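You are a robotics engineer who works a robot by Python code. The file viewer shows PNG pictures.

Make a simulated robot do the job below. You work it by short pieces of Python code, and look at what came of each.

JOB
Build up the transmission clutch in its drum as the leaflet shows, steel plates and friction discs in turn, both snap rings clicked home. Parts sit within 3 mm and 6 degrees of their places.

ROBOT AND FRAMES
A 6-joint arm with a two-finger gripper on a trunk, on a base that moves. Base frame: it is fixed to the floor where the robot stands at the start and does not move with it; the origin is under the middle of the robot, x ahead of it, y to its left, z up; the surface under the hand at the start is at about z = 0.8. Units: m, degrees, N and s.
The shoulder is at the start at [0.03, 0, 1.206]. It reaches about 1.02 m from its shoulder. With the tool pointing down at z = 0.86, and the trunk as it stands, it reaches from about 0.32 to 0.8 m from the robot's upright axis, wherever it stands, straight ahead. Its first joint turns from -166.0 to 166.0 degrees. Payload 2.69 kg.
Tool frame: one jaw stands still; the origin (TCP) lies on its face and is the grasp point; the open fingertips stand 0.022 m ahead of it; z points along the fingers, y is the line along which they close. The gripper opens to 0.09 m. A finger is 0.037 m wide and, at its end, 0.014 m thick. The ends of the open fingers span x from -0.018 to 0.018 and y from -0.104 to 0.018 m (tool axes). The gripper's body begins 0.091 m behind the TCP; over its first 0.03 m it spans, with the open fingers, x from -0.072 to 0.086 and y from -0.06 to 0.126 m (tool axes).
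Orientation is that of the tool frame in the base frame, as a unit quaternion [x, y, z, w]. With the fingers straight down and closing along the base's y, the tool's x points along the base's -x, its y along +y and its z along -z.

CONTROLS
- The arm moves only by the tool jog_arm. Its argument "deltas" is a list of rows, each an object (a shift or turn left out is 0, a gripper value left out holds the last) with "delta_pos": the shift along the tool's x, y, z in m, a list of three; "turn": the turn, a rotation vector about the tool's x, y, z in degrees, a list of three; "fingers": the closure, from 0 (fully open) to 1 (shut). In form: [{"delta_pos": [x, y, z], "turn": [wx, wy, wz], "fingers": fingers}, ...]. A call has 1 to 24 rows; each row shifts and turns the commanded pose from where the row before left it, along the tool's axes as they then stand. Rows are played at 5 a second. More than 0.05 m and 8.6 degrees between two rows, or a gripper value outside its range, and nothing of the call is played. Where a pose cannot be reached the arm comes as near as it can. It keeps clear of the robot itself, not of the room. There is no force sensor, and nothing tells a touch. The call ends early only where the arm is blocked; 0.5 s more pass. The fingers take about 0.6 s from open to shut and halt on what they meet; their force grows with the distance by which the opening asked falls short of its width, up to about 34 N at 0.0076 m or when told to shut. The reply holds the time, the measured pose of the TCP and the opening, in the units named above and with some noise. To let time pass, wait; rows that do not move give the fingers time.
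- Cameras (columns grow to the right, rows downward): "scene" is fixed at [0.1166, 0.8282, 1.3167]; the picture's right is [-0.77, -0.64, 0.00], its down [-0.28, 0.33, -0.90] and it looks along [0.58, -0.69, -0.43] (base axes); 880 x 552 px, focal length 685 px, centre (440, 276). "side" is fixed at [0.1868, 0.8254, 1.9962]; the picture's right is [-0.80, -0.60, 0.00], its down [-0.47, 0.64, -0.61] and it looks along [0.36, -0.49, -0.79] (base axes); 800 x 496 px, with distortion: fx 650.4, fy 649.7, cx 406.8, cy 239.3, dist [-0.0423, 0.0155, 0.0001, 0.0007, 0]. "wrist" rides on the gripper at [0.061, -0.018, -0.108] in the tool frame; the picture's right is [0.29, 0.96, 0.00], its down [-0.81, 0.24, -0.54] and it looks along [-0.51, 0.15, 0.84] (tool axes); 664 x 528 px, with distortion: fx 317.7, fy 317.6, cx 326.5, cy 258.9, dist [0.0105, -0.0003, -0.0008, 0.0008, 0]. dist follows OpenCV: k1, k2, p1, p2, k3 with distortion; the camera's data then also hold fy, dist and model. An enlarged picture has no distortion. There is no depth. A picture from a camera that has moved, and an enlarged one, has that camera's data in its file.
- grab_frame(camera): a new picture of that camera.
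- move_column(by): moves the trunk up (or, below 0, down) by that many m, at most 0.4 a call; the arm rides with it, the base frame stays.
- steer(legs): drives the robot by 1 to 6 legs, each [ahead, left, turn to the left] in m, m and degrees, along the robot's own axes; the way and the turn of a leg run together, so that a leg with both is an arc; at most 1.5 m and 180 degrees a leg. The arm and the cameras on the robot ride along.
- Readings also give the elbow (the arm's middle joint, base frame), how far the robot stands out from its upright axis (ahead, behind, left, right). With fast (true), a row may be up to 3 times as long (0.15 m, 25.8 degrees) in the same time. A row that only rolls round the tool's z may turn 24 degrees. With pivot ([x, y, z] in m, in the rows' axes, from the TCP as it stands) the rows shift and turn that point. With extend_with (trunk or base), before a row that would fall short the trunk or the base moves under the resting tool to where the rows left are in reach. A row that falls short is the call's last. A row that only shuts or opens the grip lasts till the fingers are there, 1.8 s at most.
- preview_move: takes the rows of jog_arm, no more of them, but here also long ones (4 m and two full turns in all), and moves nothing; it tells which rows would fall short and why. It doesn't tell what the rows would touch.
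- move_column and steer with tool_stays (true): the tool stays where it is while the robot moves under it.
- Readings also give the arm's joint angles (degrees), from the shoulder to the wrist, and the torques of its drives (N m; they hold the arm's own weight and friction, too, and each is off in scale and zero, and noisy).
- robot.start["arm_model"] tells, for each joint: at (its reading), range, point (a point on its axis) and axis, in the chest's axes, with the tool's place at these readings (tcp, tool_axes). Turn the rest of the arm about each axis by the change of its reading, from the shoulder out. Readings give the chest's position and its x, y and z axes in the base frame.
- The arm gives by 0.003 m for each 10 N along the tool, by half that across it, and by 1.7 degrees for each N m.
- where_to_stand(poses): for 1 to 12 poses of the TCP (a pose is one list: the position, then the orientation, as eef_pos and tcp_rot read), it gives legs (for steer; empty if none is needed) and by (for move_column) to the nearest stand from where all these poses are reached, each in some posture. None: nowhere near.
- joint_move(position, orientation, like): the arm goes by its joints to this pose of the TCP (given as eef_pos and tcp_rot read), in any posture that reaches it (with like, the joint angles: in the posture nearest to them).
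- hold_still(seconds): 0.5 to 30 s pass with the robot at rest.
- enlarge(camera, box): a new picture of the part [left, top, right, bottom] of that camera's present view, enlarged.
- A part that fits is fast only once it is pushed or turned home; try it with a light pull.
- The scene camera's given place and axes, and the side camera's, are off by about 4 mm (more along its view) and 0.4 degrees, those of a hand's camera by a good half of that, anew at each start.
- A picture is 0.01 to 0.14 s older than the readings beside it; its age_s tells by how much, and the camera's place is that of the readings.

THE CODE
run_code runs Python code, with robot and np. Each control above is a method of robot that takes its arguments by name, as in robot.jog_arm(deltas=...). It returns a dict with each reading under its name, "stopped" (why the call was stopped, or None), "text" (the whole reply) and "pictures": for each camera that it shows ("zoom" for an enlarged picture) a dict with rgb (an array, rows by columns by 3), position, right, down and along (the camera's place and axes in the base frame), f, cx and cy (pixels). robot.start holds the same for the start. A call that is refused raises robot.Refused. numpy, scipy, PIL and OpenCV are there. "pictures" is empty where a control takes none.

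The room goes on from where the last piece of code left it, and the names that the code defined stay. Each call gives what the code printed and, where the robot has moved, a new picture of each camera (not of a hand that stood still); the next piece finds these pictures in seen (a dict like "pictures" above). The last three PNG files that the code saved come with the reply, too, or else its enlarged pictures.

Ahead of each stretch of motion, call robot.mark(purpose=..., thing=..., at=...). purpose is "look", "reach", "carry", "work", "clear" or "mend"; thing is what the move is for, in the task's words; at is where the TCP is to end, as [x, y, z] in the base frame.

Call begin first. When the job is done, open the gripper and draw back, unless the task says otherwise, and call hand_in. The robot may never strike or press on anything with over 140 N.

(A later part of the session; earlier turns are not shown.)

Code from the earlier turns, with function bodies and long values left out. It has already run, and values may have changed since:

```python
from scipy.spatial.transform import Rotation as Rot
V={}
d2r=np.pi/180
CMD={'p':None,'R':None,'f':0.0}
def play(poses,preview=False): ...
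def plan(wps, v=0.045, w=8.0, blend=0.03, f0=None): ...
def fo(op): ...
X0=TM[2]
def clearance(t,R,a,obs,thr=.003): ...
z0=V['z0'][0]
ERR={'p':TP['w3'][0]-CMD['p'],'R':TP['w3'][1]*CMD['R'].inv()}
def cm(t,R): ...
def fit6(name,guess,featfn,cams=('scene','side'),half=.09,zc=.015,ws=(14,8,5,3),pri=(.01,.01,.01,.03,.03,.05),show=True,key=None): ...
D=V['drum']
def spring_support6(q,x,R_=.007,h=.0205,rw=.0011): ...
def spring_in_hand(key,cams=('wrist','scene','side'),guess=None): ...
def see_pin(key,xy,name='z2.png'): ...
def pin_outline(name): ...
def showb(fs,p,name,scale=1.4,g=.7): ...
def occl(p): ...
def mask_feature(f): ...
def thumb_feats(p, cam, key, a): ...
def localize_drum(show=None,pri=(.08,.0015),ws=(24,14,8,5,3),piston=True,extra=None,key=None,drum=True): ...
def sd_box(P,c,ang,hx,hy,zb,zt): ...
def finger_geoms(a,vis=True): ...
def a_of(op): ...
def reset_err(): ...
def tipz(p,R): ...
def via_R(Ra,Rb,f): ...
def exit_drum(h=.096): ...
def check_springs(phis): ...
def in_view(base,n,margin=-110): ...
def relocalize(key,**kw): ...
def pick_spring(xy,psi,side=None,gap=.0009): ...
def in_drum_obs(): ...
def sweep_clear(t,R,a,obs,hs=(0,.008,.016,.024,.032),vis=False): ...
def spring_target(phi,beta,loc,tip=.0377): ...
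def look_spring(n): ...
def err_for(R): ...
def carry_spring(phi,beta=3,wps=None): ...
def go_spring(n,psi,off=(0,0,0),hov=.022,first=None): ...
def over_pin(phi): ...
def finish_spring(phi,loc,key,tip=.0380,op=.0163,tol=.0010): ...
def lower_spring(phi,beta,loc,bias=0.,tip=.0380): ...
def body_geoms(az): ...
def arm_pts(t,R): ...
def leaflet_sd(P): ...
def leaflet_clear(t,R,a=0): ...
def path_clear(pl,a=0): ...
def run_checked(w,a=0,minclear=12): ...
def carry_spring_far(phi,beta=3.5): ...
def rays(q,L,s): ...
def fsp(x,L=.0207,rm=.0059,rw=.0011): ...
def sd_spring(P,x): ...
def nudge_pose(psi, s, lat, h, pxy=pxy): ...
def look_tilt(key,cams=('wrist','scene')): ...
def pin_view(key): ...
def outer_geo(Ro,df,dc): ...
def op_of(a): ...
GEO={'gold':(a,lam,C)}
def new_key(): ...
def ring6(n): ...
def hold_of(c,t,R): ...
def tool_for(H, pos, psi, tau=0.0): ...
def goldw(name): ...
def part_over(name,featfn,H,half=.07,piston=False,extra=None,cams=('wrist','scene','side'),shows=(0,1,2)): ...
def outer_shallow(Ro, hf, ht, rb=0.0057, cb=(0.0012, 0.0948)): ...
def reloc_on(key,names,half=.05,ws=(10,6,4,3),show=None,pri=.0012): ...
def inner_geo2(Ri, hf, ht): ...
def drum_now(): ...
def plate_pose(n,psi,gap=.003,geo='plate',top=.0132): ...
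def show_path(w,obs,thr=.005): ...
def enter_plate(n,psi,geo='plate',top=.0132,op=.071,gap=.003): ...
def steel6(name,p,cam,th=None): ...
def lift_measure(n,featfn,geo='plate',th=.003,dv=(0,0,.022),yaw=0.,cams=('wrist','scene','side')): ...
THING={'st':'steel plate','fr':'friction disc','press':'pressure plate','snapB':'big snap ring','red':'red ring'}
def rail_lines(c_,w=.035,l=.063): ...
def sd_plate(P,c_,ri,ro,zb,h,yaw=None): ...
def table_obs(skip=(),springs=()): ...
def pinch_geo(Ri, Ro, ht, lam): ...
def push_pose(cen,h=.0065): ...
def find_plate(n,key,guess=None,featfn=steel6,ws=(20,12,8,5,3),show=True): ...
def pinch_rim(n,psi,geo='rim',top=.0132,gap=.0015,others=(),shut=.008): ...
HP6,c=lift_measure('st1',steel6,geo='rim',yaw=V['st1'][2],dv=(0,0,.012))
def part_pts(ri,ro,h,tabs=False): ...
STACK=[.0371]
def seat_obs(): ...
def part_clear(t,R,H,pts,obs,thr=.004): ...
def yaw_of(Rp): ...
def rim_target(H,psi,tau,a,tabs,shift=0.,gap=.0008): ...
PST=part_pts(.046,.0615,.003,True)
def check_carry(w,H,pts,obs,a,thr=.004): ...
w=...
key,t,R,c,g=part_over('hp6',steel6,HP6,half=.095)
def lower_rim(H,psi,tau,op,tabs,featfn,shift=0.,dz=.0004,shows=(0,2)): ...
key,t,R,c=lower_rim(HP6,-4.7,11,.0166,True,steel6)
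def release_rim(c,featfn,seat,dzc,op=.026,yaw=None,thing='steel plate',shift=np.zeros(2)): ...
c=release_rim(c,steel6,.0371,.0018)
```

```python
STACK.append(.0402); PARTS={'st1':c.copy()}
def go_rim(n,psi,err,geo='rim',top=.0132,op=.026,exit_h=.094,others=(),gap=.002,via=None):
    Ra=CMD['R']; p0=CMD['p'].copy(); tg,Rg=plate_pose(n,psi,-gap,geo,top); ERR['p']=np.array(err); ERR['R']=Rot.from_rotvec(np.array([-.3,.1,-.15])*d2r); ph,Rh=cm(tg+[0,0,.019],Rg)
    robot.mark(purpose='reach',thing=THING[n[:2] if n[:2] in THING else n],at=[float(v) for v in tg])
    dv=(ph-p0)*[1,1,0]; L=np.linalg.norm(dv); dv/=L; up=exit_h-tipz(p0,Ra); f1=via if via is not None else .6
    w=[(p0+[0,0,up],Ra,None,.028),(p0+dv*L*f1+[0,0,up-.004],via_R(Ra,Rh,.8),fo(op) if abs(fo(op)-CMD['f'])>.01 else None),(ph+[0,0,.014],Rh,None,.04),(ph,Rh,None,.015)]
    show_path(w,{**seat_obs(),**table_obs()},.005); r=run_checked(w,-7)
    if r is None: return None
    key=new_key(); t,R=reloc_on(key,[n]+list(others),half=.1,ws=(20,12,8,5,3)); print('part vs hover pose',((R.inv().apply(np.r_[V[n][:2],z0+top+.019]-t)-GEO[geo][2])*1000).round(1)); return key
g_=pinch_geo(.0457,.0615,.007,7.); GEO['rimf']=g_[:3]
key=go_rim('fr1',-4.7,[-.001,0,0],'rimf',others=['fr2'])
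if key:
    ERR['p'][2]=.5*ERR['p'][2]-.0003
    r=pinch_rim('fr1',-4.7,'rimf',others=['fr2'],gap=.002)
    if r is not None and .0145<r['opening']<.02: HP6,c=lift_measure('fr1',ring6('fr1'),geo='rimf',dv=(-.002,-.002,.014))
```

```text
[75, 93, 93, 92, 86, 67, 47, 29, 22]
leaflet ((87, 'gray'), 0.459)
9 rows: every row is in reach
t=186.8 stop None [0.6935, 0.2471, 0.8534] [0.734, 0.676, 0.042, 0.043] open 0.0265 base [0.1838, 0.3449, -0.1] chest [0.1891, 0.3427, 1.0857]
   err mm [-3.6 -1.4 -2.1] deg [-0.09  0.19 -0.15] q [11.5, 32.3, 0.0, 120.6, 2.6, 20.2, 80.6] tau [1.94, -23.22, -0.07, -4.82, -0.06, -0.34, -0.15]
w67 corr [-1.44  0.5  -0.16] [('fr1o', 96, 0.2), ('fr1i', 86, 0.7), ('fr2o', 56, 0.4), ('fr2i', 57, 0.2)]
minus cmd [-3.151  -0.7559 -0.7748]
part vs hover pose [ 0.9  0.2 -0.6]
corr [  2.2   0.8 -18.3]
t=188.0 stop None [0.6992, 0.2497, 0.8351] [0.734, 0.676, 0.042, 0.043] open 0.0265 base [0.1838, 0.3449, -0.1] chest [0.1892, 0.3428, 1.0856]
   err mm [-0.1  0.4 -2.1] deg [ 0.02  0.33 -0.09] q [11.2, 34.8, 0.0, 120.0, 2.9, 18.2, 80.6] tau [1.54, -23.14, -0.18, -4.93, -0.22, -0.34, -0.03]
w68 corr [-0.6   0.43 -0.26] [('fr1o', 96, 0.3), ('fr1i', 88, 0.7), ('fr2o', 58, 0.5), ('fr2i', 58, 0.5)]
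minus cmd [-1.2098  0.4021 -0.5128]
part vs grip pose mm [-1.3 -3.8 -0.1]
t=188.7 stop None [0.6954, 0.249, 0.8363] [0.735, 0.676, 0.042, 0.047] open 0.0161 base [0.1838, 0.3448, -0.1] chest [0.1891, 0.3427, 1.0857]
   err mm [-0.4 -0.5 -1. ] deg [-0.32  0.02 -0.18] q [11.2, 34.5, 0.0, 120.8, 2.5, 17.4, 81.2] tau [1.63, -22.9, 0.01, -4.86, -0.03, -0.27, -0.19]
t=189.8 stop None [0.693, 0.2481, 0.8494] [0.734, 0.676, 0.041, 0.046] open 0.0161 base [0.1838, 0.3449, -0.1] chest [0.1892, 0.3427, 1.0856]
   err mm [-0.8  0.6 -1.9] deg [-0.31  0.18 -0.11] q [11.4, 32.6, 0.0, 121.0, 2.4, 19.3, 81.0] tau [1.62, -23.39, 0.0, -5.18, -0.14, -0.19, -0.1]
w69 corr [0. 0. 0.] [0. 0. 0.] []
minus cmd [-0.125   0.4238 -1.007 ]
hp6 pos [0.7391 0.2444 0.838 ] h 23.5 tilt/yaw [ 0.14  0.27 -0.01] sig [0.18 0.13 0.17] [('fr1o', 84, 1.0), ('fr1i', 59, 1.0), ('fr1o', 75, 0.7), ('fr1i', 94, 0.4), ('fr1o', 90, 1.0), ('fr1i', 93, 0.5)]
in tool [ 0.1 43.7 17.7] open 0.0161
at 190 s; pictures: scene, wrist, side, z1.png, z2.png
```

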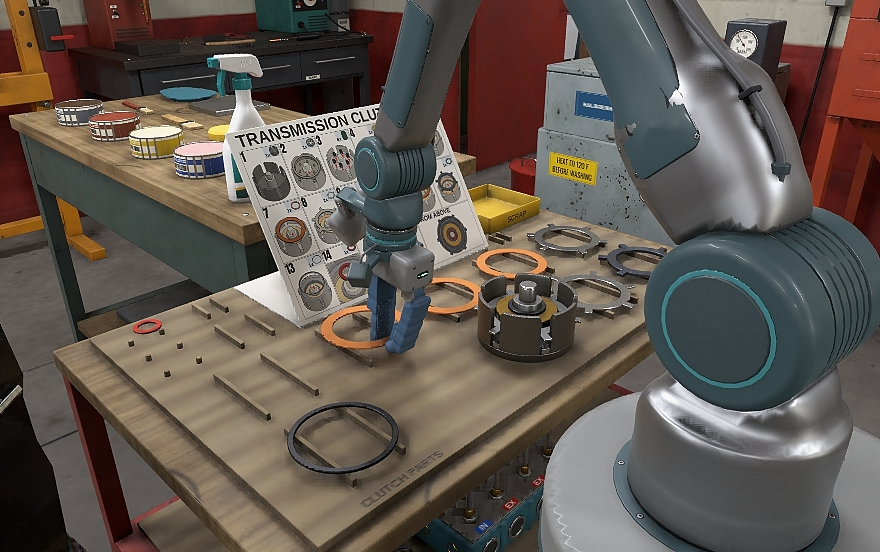

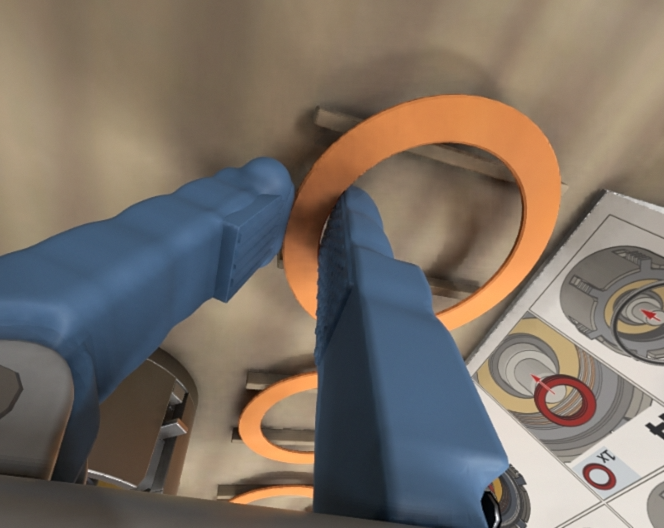

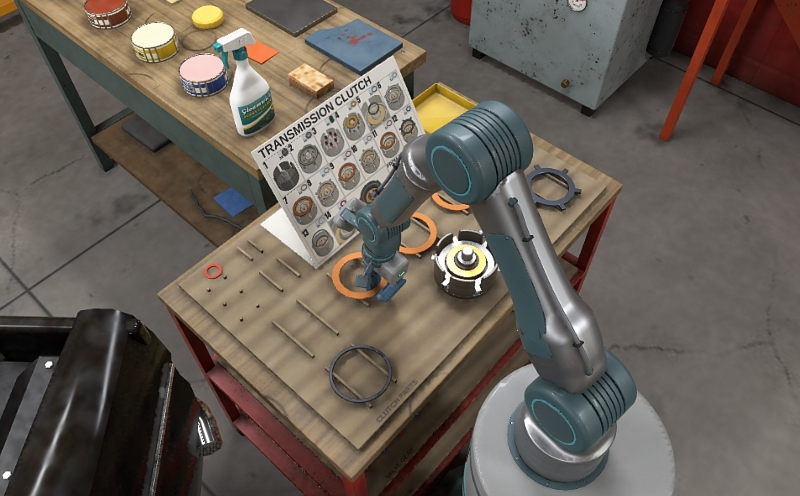

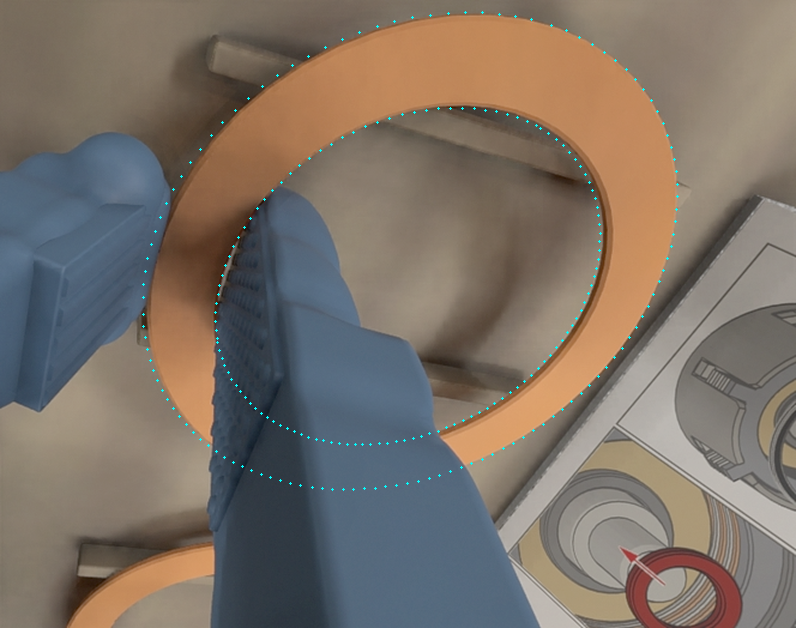

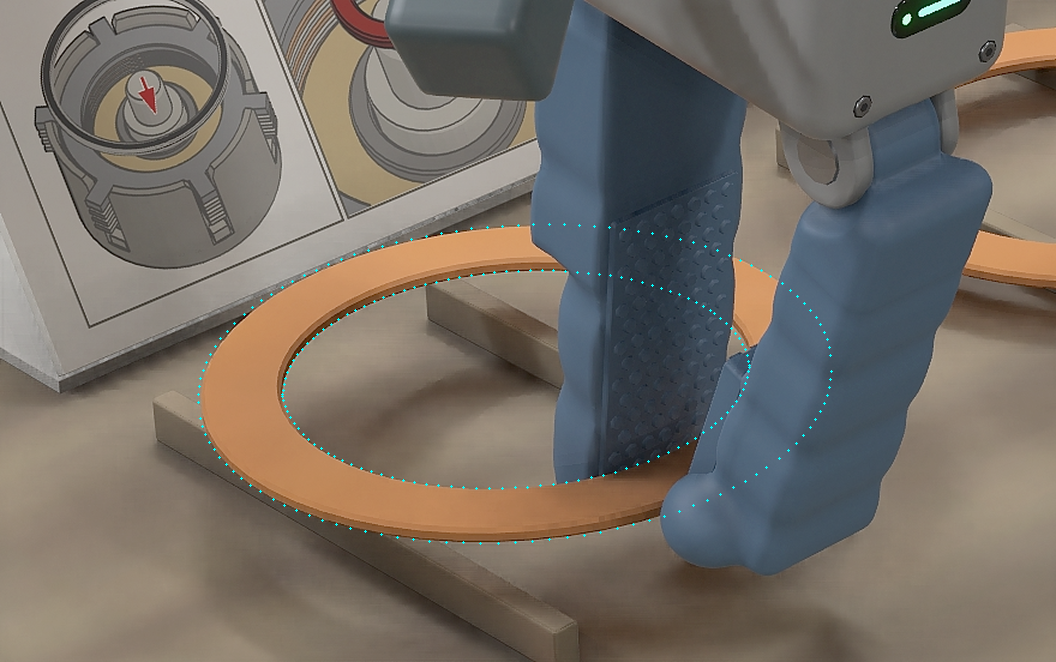

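```python
PFR=part_pts(.046,.061,.003); ERRD=np.array([-.0013,.0013,.0002])
def carry_rim(H,psi,tau,op,tabs,pts,thing,stop=.002,shift=0.,rise=.07,enter=.0235,play_it=True,first=None):
    ERR['p']=ERRD.copy(); ERR['R']=Rot.from_rotvec(np.array([-.17,.03,-.25])*d2r)
    tf,Rf,ps=rim_target(H,psi,tau,a_of(op),tabs,shift); pf,Rh=cm(tf,Rf); th=pf+[0,0,enter]; p0=CMD['p'].copy(); Ra=CMD['R']
    robot.mark(purpose='carry',thing=thing,at=[float(v) for v in tf])
    c0=p0+Ra.apply(H['p']); c1=th+Rh.apply(H['p']); dv=(c1-c0)*[1,1,0]; L=np.linalg.norm(dv); dv/=L; top=z0+.104
    def wp(cen,f,v): R_=via_R(Ra,Rh,f); return (np.array(cen)-R_.apply(H['p']),R_,None,v)
    m=max(L-.165,.004); w=[wp(c0+min(.012,m/3)*dv+[0,0,.025],0,.025),wp(np.r_[(c0+m*dv)[:2],top-.012],min(.45,m/L),.04),wp(np.r_[(c0+(m+.035)*dv)[:2],top],min(.5,(m+.035)/L),.04),wp(np.r_[(c1-.02*dv)[:2],top+.002],.62,.04),(th+[0,0,.008],Rh,None,.016),(th,Rh,None,.012)]
    if first is not None: w[0]=first
    if stop<enter: w+=[(pf+[0,0,stop],Rh,None,.008)]
    check_carry(w,H,pts,{**seat_obs(),**table_obs()},a_of(op),.003)
    return run_checked(w,-13) if play_it else w
w=carry_rim(HP6,-4.7,13,.0161,False,PFR,'friction disc',stop=.0012,shift=.0009,play_it=False); print(path_clear(plan(w),-13))
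```

```text
h 78.8 {'wall': 2.8} {}
   h 75.0 {'wall': 2.4} {}
   h 71.2 {'wall': 2.4} {}
   h 67.4 {'wall': 2.4} {}
   h 63.6 {'wall': 2.4} {}
   h 61.8 {'wall': 2.4} {}
   h 60.0 {'wall': 2.4} {'ttip-wall': 2.3, 'tcap-wall': 1.9}
part-leaflet 49 [(223, 35), (207, 57), (179, 81), (147, 98), (110, 104), (72, 105), (35, 105), (12, 99), (2, 88), (1, 79), (1, 71), (1, 64), (1, 60)]
((97, 'gray'), 0.452)
at 190 s; pictures: none, as the robot has not moved
```

```python
r=run_checked(w,-13)
key,t,R,c,g=part_over('hp6',ring6('fr1'),HP6,half=.095,shows=(0,2)); print('fingers',clearance(t,R,a_of(.0161),seat_obs(),.005),part_clear(t,R,hold_of(c,t,R),PFR,seat_obs(),.006))
```

```text
leaflet ((97, 'gray'), 0.452)
13 rows: every row is in reach
t=192.6 stop None [0.5306, 0.0924, 0.8971] [0.734, 0.677, -0.034, -0.037] open 0.0161 base [0.1838, 0.3448, -0.1] chest [0.188, 0.3409, 1.0842]
   err mm [-0.8 -0.2  0.6] deg [-0.05  0.01 -0.22] q [36.5, 23.8, 0.0, 126.9, -5.4, 34.2, 62.6] tau [1.38, -20.47, -0.01, -5.93, 0.02, -0.04, -0.1]
w70 corr [ 0.01  0.03 -0.03] [-0.98  0.68  0.78] [('fr2o', 43, 0.2), ('fr2i', 56, 0.3), ('fr3o', 62, 0.3), ('fr3i', 60, 0.8), ('rimo', 44, 0.6), ('rimi', 44, 0.2)]
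   tool [0.5302 0.0936 0.8964] minus cmd mm [-1.2  0.9 -0.1] deg [ 0.06 -0.04 -0.22]
hp6 pos [0.5725 0.0904 0.8744] h 59.9 tilt/yaw [ 1.12 13.16  0.08] sig [0.14 0.16 0.16] [('fr1o', 78, 0.7), ('fr1i', 65, 1.5), ('fr1o', 47, 0.5), ('fr1i', 95, 0.5), ('fr1o', 70, 0.9), ('fr1i', 96, 0.9)]
   in tool [ 0.2 44.4 17.7] off drum [ 1.68 -0.34] | by hold [ 1.02 -0.32] h 60.0
fingers {'ttip-wall': 2.0, 'tcap-wall': 1.6} {'wall': 2.0, 'gold': 3.8, 'stack': 5.7}
at 193 s; pictures: scene, wrist, side, z1.png, z3.png
```

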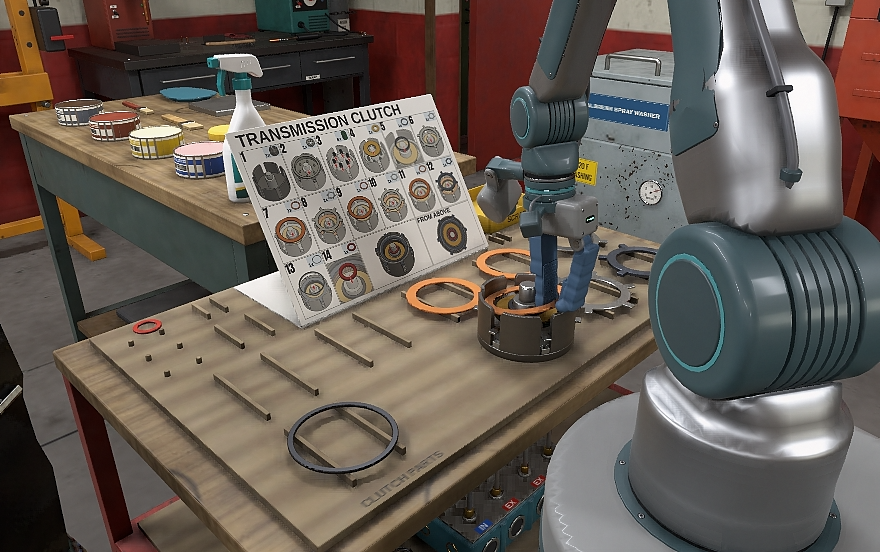

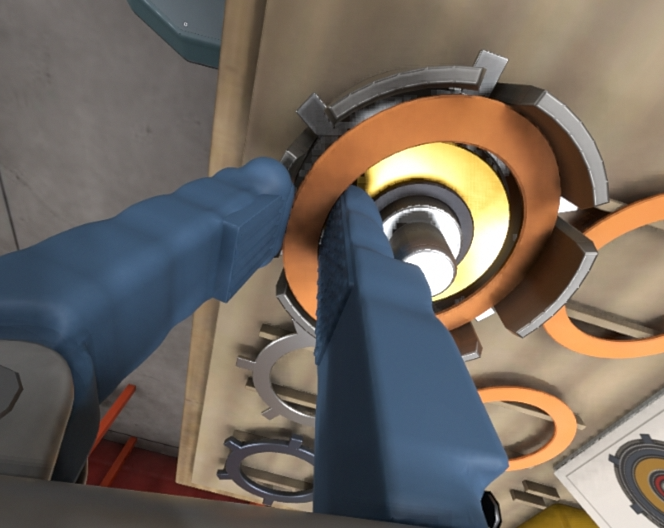

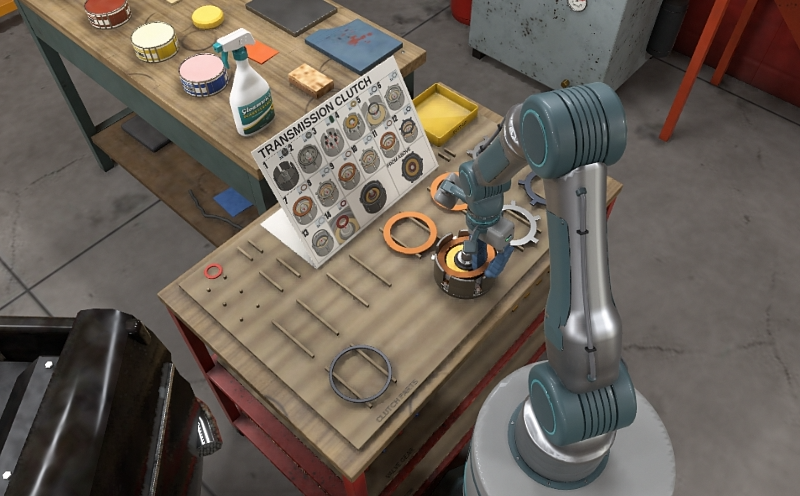

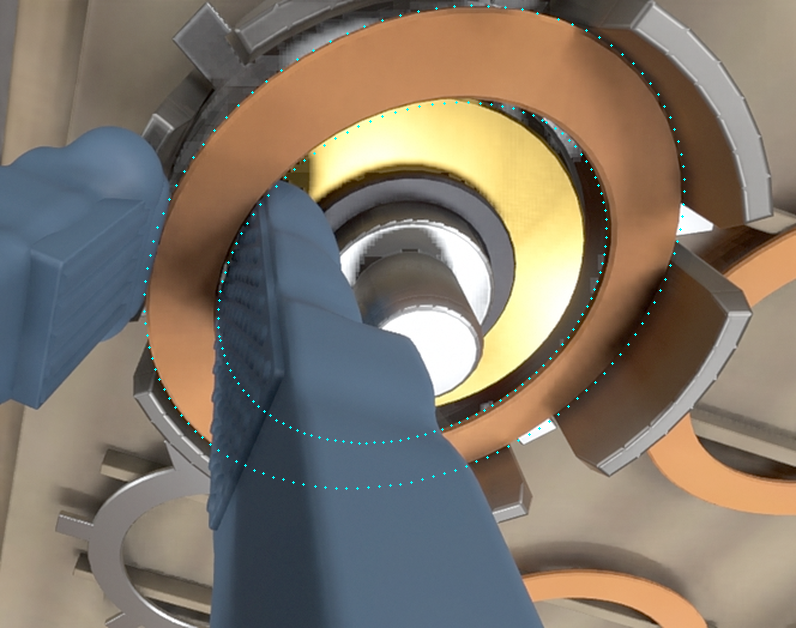

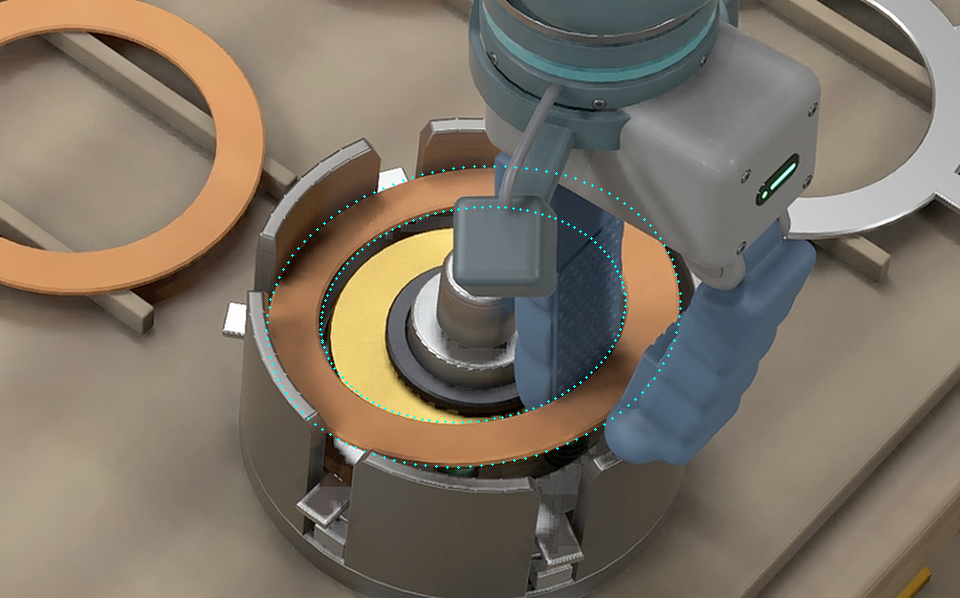

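```python
V['dfr'][:]=[.0612,.0457,.003]
c[:2]=(c[:2]+g[:2])/2
c=release_rim(c,ring6('fr1'),.0402,.0007,thing='friction disc',shift=np.array([.0006,.0002]))
```

```text
t=193.1 stop None [0.5284, 0.0941, 0.897] [0.734, 0.677, -0.033, -0.035] open 0.0161 base [0.1838, 0.3448, -0.1] chest [0.1879, 0.341, 1.0843]
   err mm [-2.3  1.   1.2] deg [-0.14 -0.22 -0.22] q [36.5, 23.7, 0.0, 127.1, -5.4, 33.9, 62.6] tau [1.29, -20.19, -0.03, -5.34, -0.15, -0.02, -0.06]
t=193.9 stop None [0.5286, 0.094, 0.8966] [0.735, 0.676, -0.033, -0.036] open 0.0261 base [0.1838, 0.3449, -0.1] chest [0.188, 0.3411, 1.0842]
   err mm [-2.1  0.9  0.8] deg [-0.06 -0.15 -0.38] q [36.5, 23.8, 0.0, 127.0, -5.3, 34.0, 62.6] tau [1.84, -19.53, -0.11, -5.15, -0.13, 0.05, -0.09]
w71 corr [-0.02  0.04 -0.01] [-2.01 -0.15 -0.52] [('fr2o', 42, 0.6), ('fr2i', 58, 0.7), ('fr3o', 63, 0.6), ('fr3i', 59, 0.4), ('rimo', 47, 0.3), ('rimi', 54, 0.3), ('hub', 8, 2.4)]
   tool [0.53   0.0943 0.8952] minus cmd mm [-0.7  1.2 -0.6] deg [-0.02 -0.06 -0.28]
hp6 pos [0.57   0.0898 0.8547] h 40.2 tilt/yaw [-0.19  0.01 25.3 ] sig [0.13 0.13 0.19] [('fr1o', 85, 0.8), ('fr1i', 60, 0.5), ('fr1o', 37, 0.9), ('fr1i', 32, 0.5), ('fr1o', 59, 0.5), ('fr1i', 77, 0.5)]
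off [-0.7936 -0.8556]
at 194 s; pictures: scene, wrist, side, z1.png, z2.png, z3.png
```

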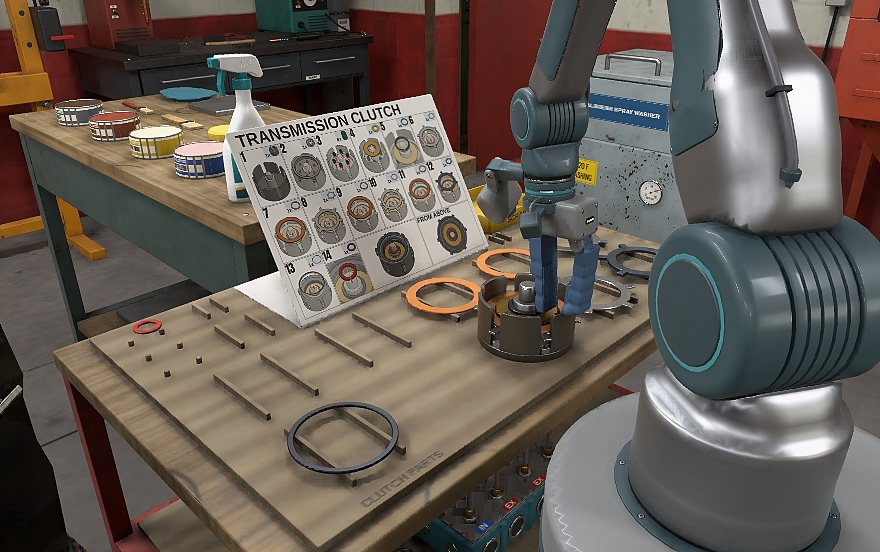

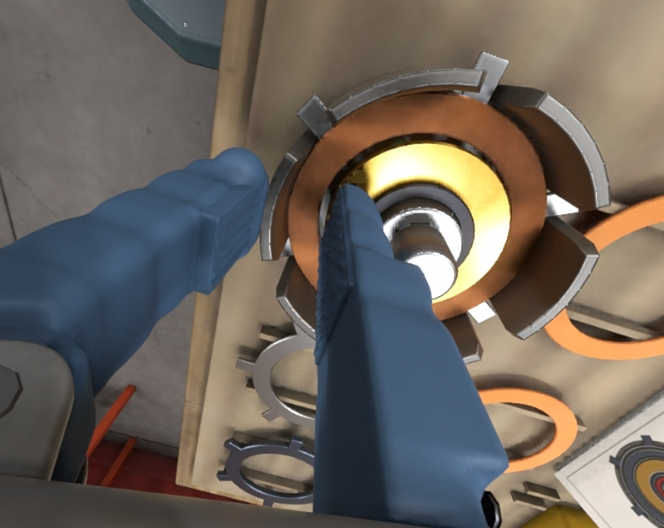

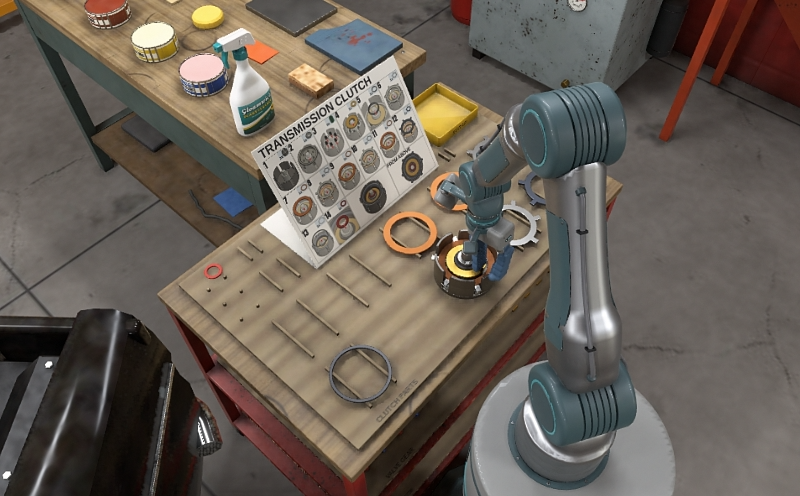

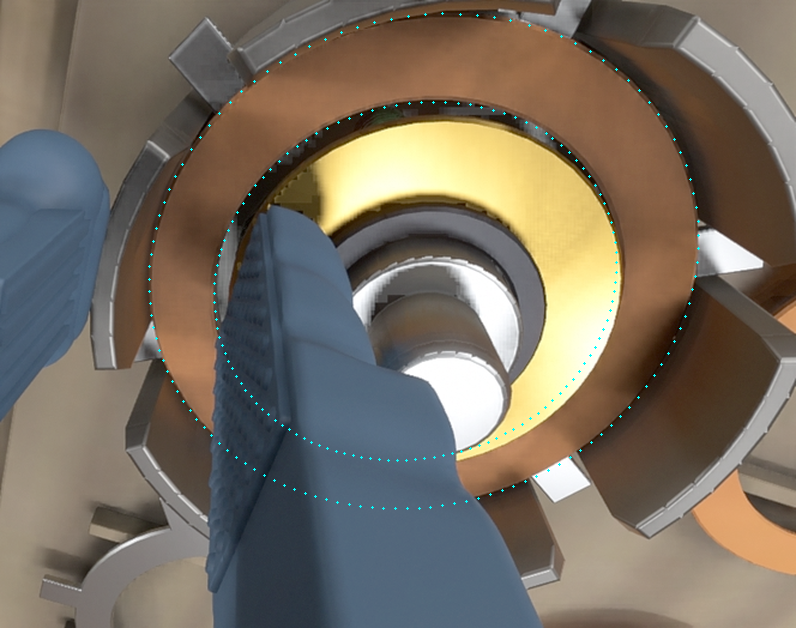

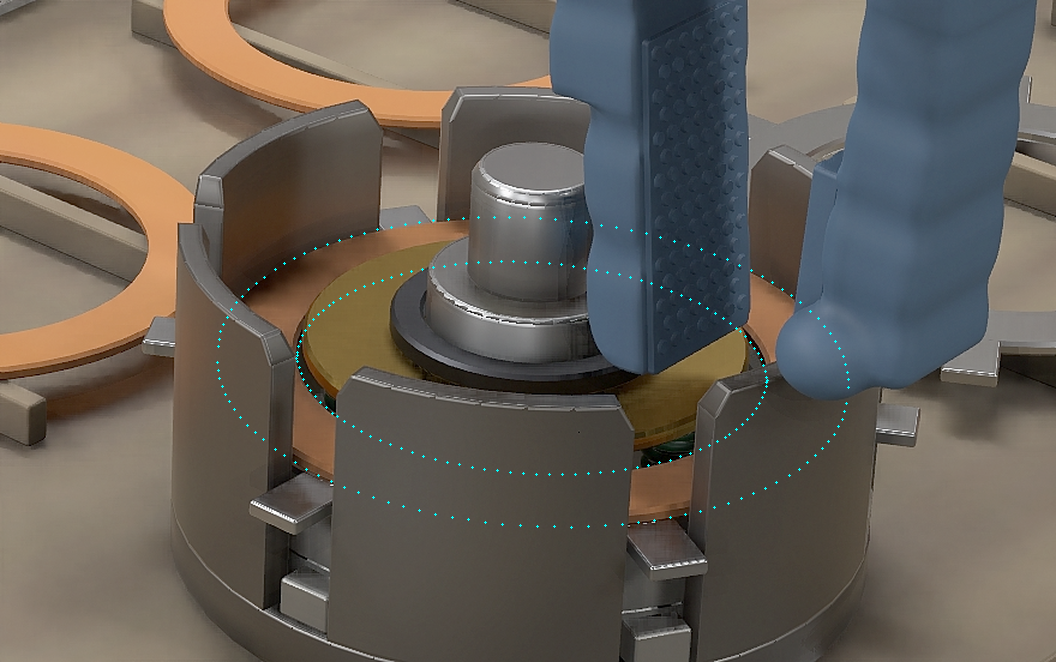

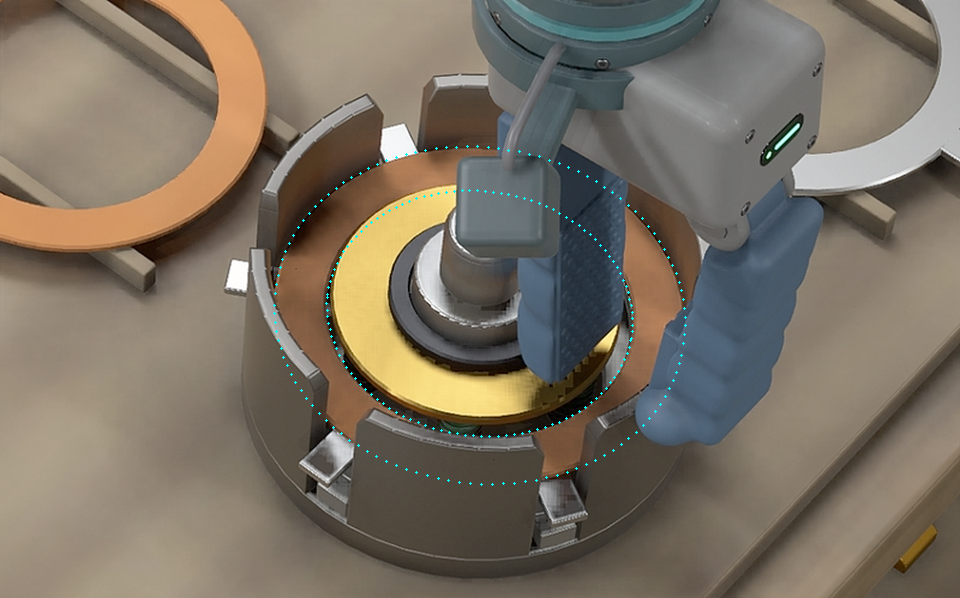

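```python
STACK.append(.0432); PARTS['fr1']=c.copy()
g_=pinch_geo(.046,.076,.007,6.5); GEO['tab']=g_[:3]; print(g_,op_of(g_[0]))
def settle_err(steady,k=.35): ERR['p']=np.array(steady)+k*(ERR['p']-np.array(steady))
psi=V['st2'][2]/d2r-60
key=go_rim('st2',psi,[-.0012,.001,-.0002],'tab',op=.041,gap=.002,via=.8)
if key:
    settle_err([-.0012,.001,-.0002],.5); r=pinch_rim('st2',psi,'tab',gap=.002,shut=.021)
    if r is not None and .029<r['opening']<.035: HP6,c=lift_measure('st2',steel6,geo='tab',dv=(0,0,.014),yaw=V['st2'][2])
```

```text
(-4.232944760803697, 6.5, array([0.0006, 0.0433, 0.0173]), np.float64(0.007729071818965769)) 0.03267090874289319
[74, 92, 93, 92, 85, 56, 33, 26]
leaflet ((211, 'gray'), 0.498)
8 rows: every row is in reach
t=196.1 stop None [0.5145, -0.0754, 0.8599] [0.734, 0.677, 0.039, 0.042] open 0.0406 base [0.1838, 0.3449, -0.1] chest [0.1886, 0.3398, 1.0861]
   err mm [-2.1  1.6  0.5] deg [-0.28  0.03 -0.09] q [56.8, 34.7, 0.0, 113.7, 11.2, 27.9, 27.9] tau [1.42, -24.37, -0.38, -5.81, -0.1, -0.23, -0.04]
w72 corr [-0.38 -0.13  0.65] [('st2o', 71, 0.2), ('st2i', 81, 0.2), ('st2t0', 17, 0.5), ('st2t1', 16, 0.2), ('st2t2', 18, 0.3)]
minus cmd [-1.3938  2.2166  1.1999]
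part vs hover pose [-1.3 -1.9  1.5]
corr [  0.1  -0.6 -19.7]
t=197.2 stop None [0.5138, -0.0764, 0.8396] [0.734, 0.677, 0.039, 0.041] open 0.0406 base [0.1838, 0.3448, -0.1] chest [0.1886, 0.3397, 1.086]
   err mm [-2.8  1.2 -0.1] deg [-0.11  0.06  0.  ] q [56.9, 37.0, 0.0, 113.7, 12.2, 25.5, 26.7] tau [1.84, -25.11, 0.18, -5.52, 0.07, -0.21, -0.17]
w73 corr [-0.13 -0.66 -0.3 ] [('st2o', 72, 0.2), ('st2i', 82, 0.0), ('st2t0', 17, 0.5), ('st2t1', 10, 0.2), ('st2t2', 15, 0.3)]
minus cmd [-2.0381  2.4751  0.5606]
part vs grip pose mm [-0.9 -1.2  0.1]
t=198.2 stop None [0.5134, -0.076, 0.8399] [0.737, 0.673, 0.04, 0.042] open 0.0311 base [0.1838, 0.3449, -0.1] chest [0.1885, 0.3397, 1.0861]
   err mm [-2.5  1.5  0.3] deg [-0.09 -0.11 -0.57] q [56.9, 37.0, 0.0, 113.6, 12.2, 25.7, 27.2] tau [1.86, -24.57, -0.04, -5.2, 0.12, -0.19, -0.15]
t=199.2 stop None [0.5139, -0.0741, 0.8542] [0.737, 0.674, 0.038, 0.039] open 0.0309 base [0.1838, 0.3449, -0.1] chest [0.1886, 0.3399, 1.0861]
   err mm [-2.   3.4  0.6] deg [ 0.01  0.3  -0.48] q [56.7, 35.3, 0.0, 113.7, 10.9, 27.5, 28.6] tau [1.56, -24.32, -0.37, -6.48, -0.03, -0.12, -0.06]
w74 corr [0.01 0.01 0.02] [-0.34 -0.43 -0.18] [('fr3o', 68, 0.4), ('fr3i', 72, 0.3), ('st3o', 8, 1.7), ('st3i', 25, 0.1), ('st3t2', 8, 2.2), ('presso', 43, 0.3), ('pressi', 57, 0.2)]
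minus cmd [-1.1334  3.329   2.0721]
hp6 pos [ 0.5603 -0.0778  0.8393] h 24.8 tilt/yaw [ 0.18  0.37 55.57] sig [0.15 0.12 0.19] [('o', 81, 0.3), ('i', 66, 0.4), ('t0', 16, 0.3), ('t1', 12, 0.4), ('t2', 13, 1.3), ('o', 28, 0.9), ('i', 21, 1.8), ('t0', 16, 2.1), ('t1', 9, 1.6), ('t2', 12, 1.3), ('o', 89, 0.4), ('i', 76, 0.2), ('t0', 23, 0.5), ('t1', 17, 0.6), ('t2', 21, 0.8)]
in tool [ 0.4 43.7 21.2] open 0.0309
at 199 s; pictures: scene, wrist, side, z1.png, z2.png
```

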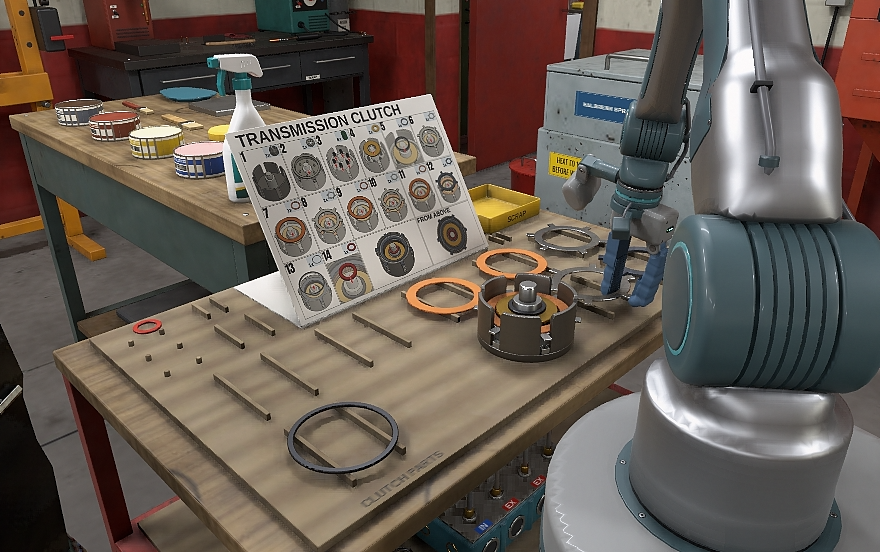

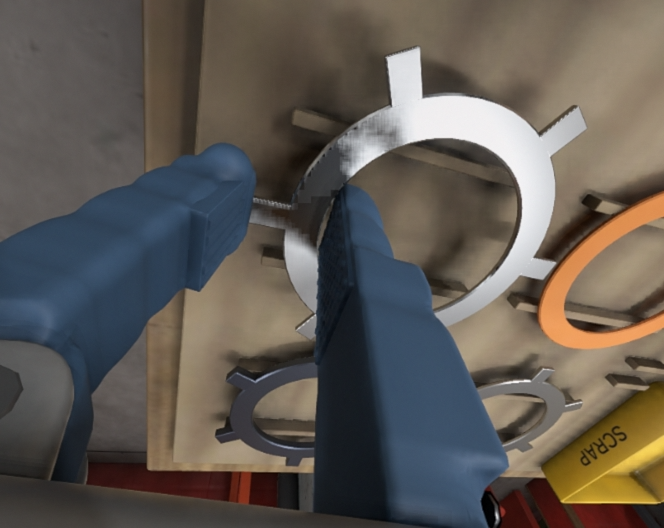

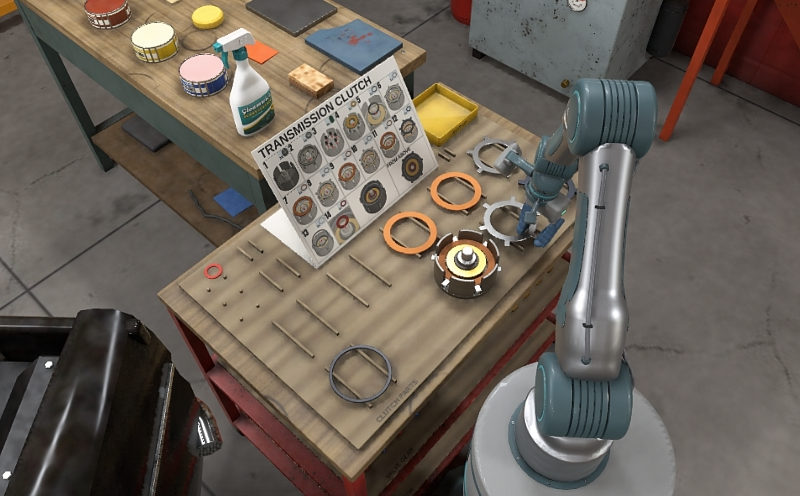

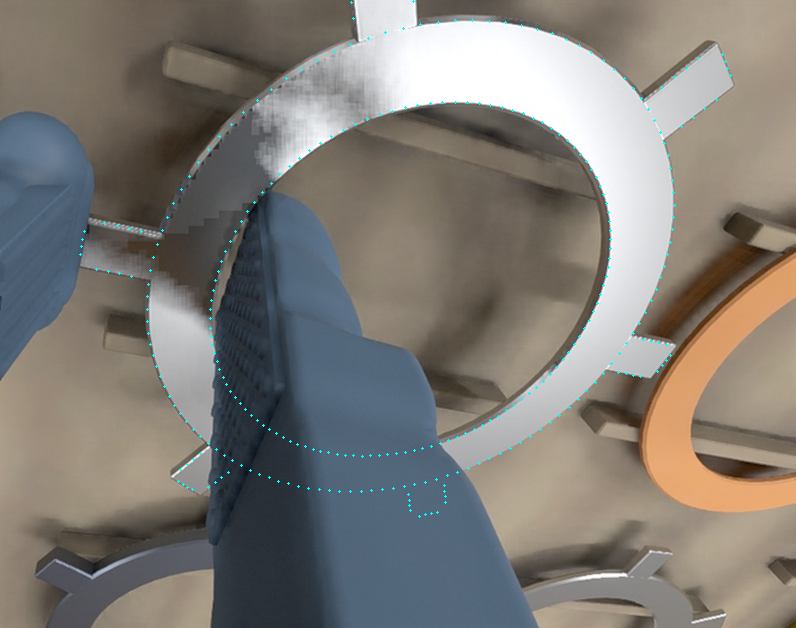

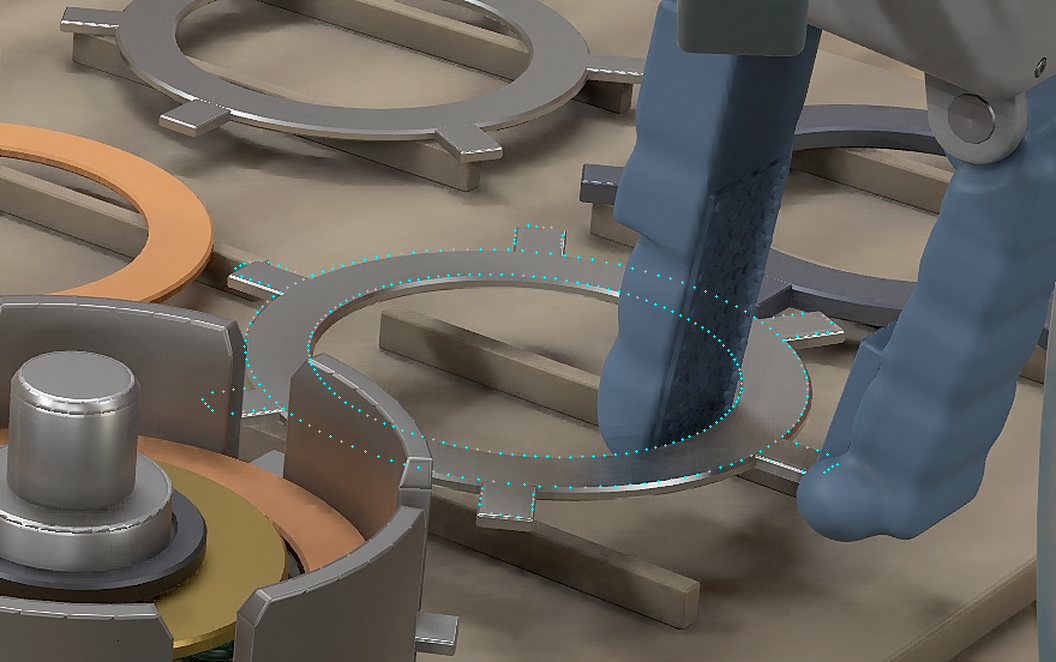

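```python
def tab_target(H,psi,tau,tip):
    for _ in range(3):
        t_,R_=tool_for(H,np.r_[D[:2],z0+.07],psi,tau); psi-=((yaw_of(R_*H['R'])-D[2]+np.pi/6)%(np.pi/3)-np.pi/6)/d2r
    low=(t_+R_.apply([X0,.003,.0203]))[2]; return t_+[0,0,z0+tip-low],R_,psi
tf,Rf,ps=tab_target(HP6,-34.7,4,.0492); cen=tf+Rf.apply(HP6['p']); print(ps,(cen[2]-z0)*1000,part_clear(tf,Rf,HP6,PST,seat_obs(),.008),clearance(tf,Rf,a_of(.031),seat_obs(),.006))
ERR['p']=ERRD.copy(); ERR['R']=Rot.from_rotvec(np.array([-.15,.1,-.15])*d2r); pf,Rh=cm(tf,Rf); th=pf+[0,0,z0+.078-cen[2]]; Ra=CMD['R']; p0=CMD['p'].copy(); H=HP6
robot.mark(purpose='carry',thing='steel plate',at=[float(v) for v in tf])
c0=p0+Ra.apply(H['p']); c1=th+Rh.apply(H['p']); dv=(c1-c0)*[1,1,0]; dv/=np.linalg.norm(dv)
def wp(cen,f,v): R_=via_R(Ra,Rh,f); return (np.array(cen)-R_.apply(H['p']),R_,None,v)
w=[wp(c0+[0,0,.025],0,.025),wp(np.r_[(c0+.008*dv)[:2],z0+.084],.2,.035),wp(np.r_[(c0+.045*dv)[:2],z0+.101],.45,.04),wp(np.r_[(c1-.018*dv)[:2],z0+.101],.9,.04),(th+[0,0,.008],Rh,None,.018),(th,Rh,None,.012)]
check_carry(w,H,PST,{**seat_obs(),**table_obs()},a_of(.031),.006)
r=run_checked(w,-4); key,t,R,c,g=part_over('hp6',steel6,HP6,half=.095,shows=(0,2)); print('yaw vs slots',(((c[5]-D[2]+np.pi/6)%(np.pi/3))-np.pi/6)/d2r)
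```

```text
-35.32971428976375 50.13890801026155 {'wall': 1.2, 'gold': 2.8, 'stack': 2.6} {'fpad-gold': 0.8, 'fpad-snapS': 4.2, 'fpad-stack': 5.9, 'fbody-hub': 5.0, 'fbody-snapS': 3.3, 'ttip-wall': 5.9}
   h 80.4 {'wall': 5.9} {}
   h 77.8 {'wall': 3.4} {}
part-leaflet 165 [(170, 34), (168, 60), (155, 85), (127, 98), (94, 101), (60, 101), (27, 100), (9, 93), (0, 83), (0, 78)]
leaflet ((218, 'gray'), 0.496)
10 rows: every row is in reach
t=201.5 stop None [0.5339, 0.1179, 0.9114] [0.889, 0.458, 0.012, 0.018] open 0.0309 base [0.1838, 0.3448, -0.1] chest [0.188, 0.3407, 1.0849]
   err mm [-1.6  3.1 -0.1] deg [ 0.15  0.07 -0.3 ] q [35.5, 18.0, 0.0, 133.4, 0.8, 26.0, 89.0] tau [1.51, -18.63, -0.12, -5.77, -0.07, -0.31, -0.13]
w75 corr [-0.01  0.01  0.01] [-0.24 -0.41  0.32] [('fr2o', 44, 0.8), ('fr2i', 58, 0.5), ('rimo', 48, 0.5), ('rimi', 30, 0.2), ('hub', 21, 2.2)]
   tool [0.5346 0.1169 0.9108] minus cmd mm [-0.9  2.1 -0.7] deg [ 0.1  -0.04 -0.2 ]
hp6 pos [0.5712 0.0915 0.892 ] h 77.5 tilt/yaw [ 2.84  3.32 24.84] sig [0.17 0.16 0.26] [('o', 65, 0.9), ('i', 52, 0.2), ('t0', 16, 2.0), ('t1', 4, 1.5), ('t2', 12, 2.0), ('o', 13, 0.3), ('i', 39, 0.4), ('t0', 8, 0.4), ('t1', 12, 0.8), ('t2', 7, 0.8), ('o', 48, 1.2), ('i', 29, 1.2), ('t0', 13, 2.3), ('t1', 12, 1.5), ('t2', 13, 2.3)]
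   in tool [ 0.4 43.7 20.8] off drum [0.43 0.78] | by hold [0.41 0.85] h 77.1
yaw vs slots -0.46342122819441045
at 202 s; pictures: scene, wrist, side, z1.png, z3.png
```

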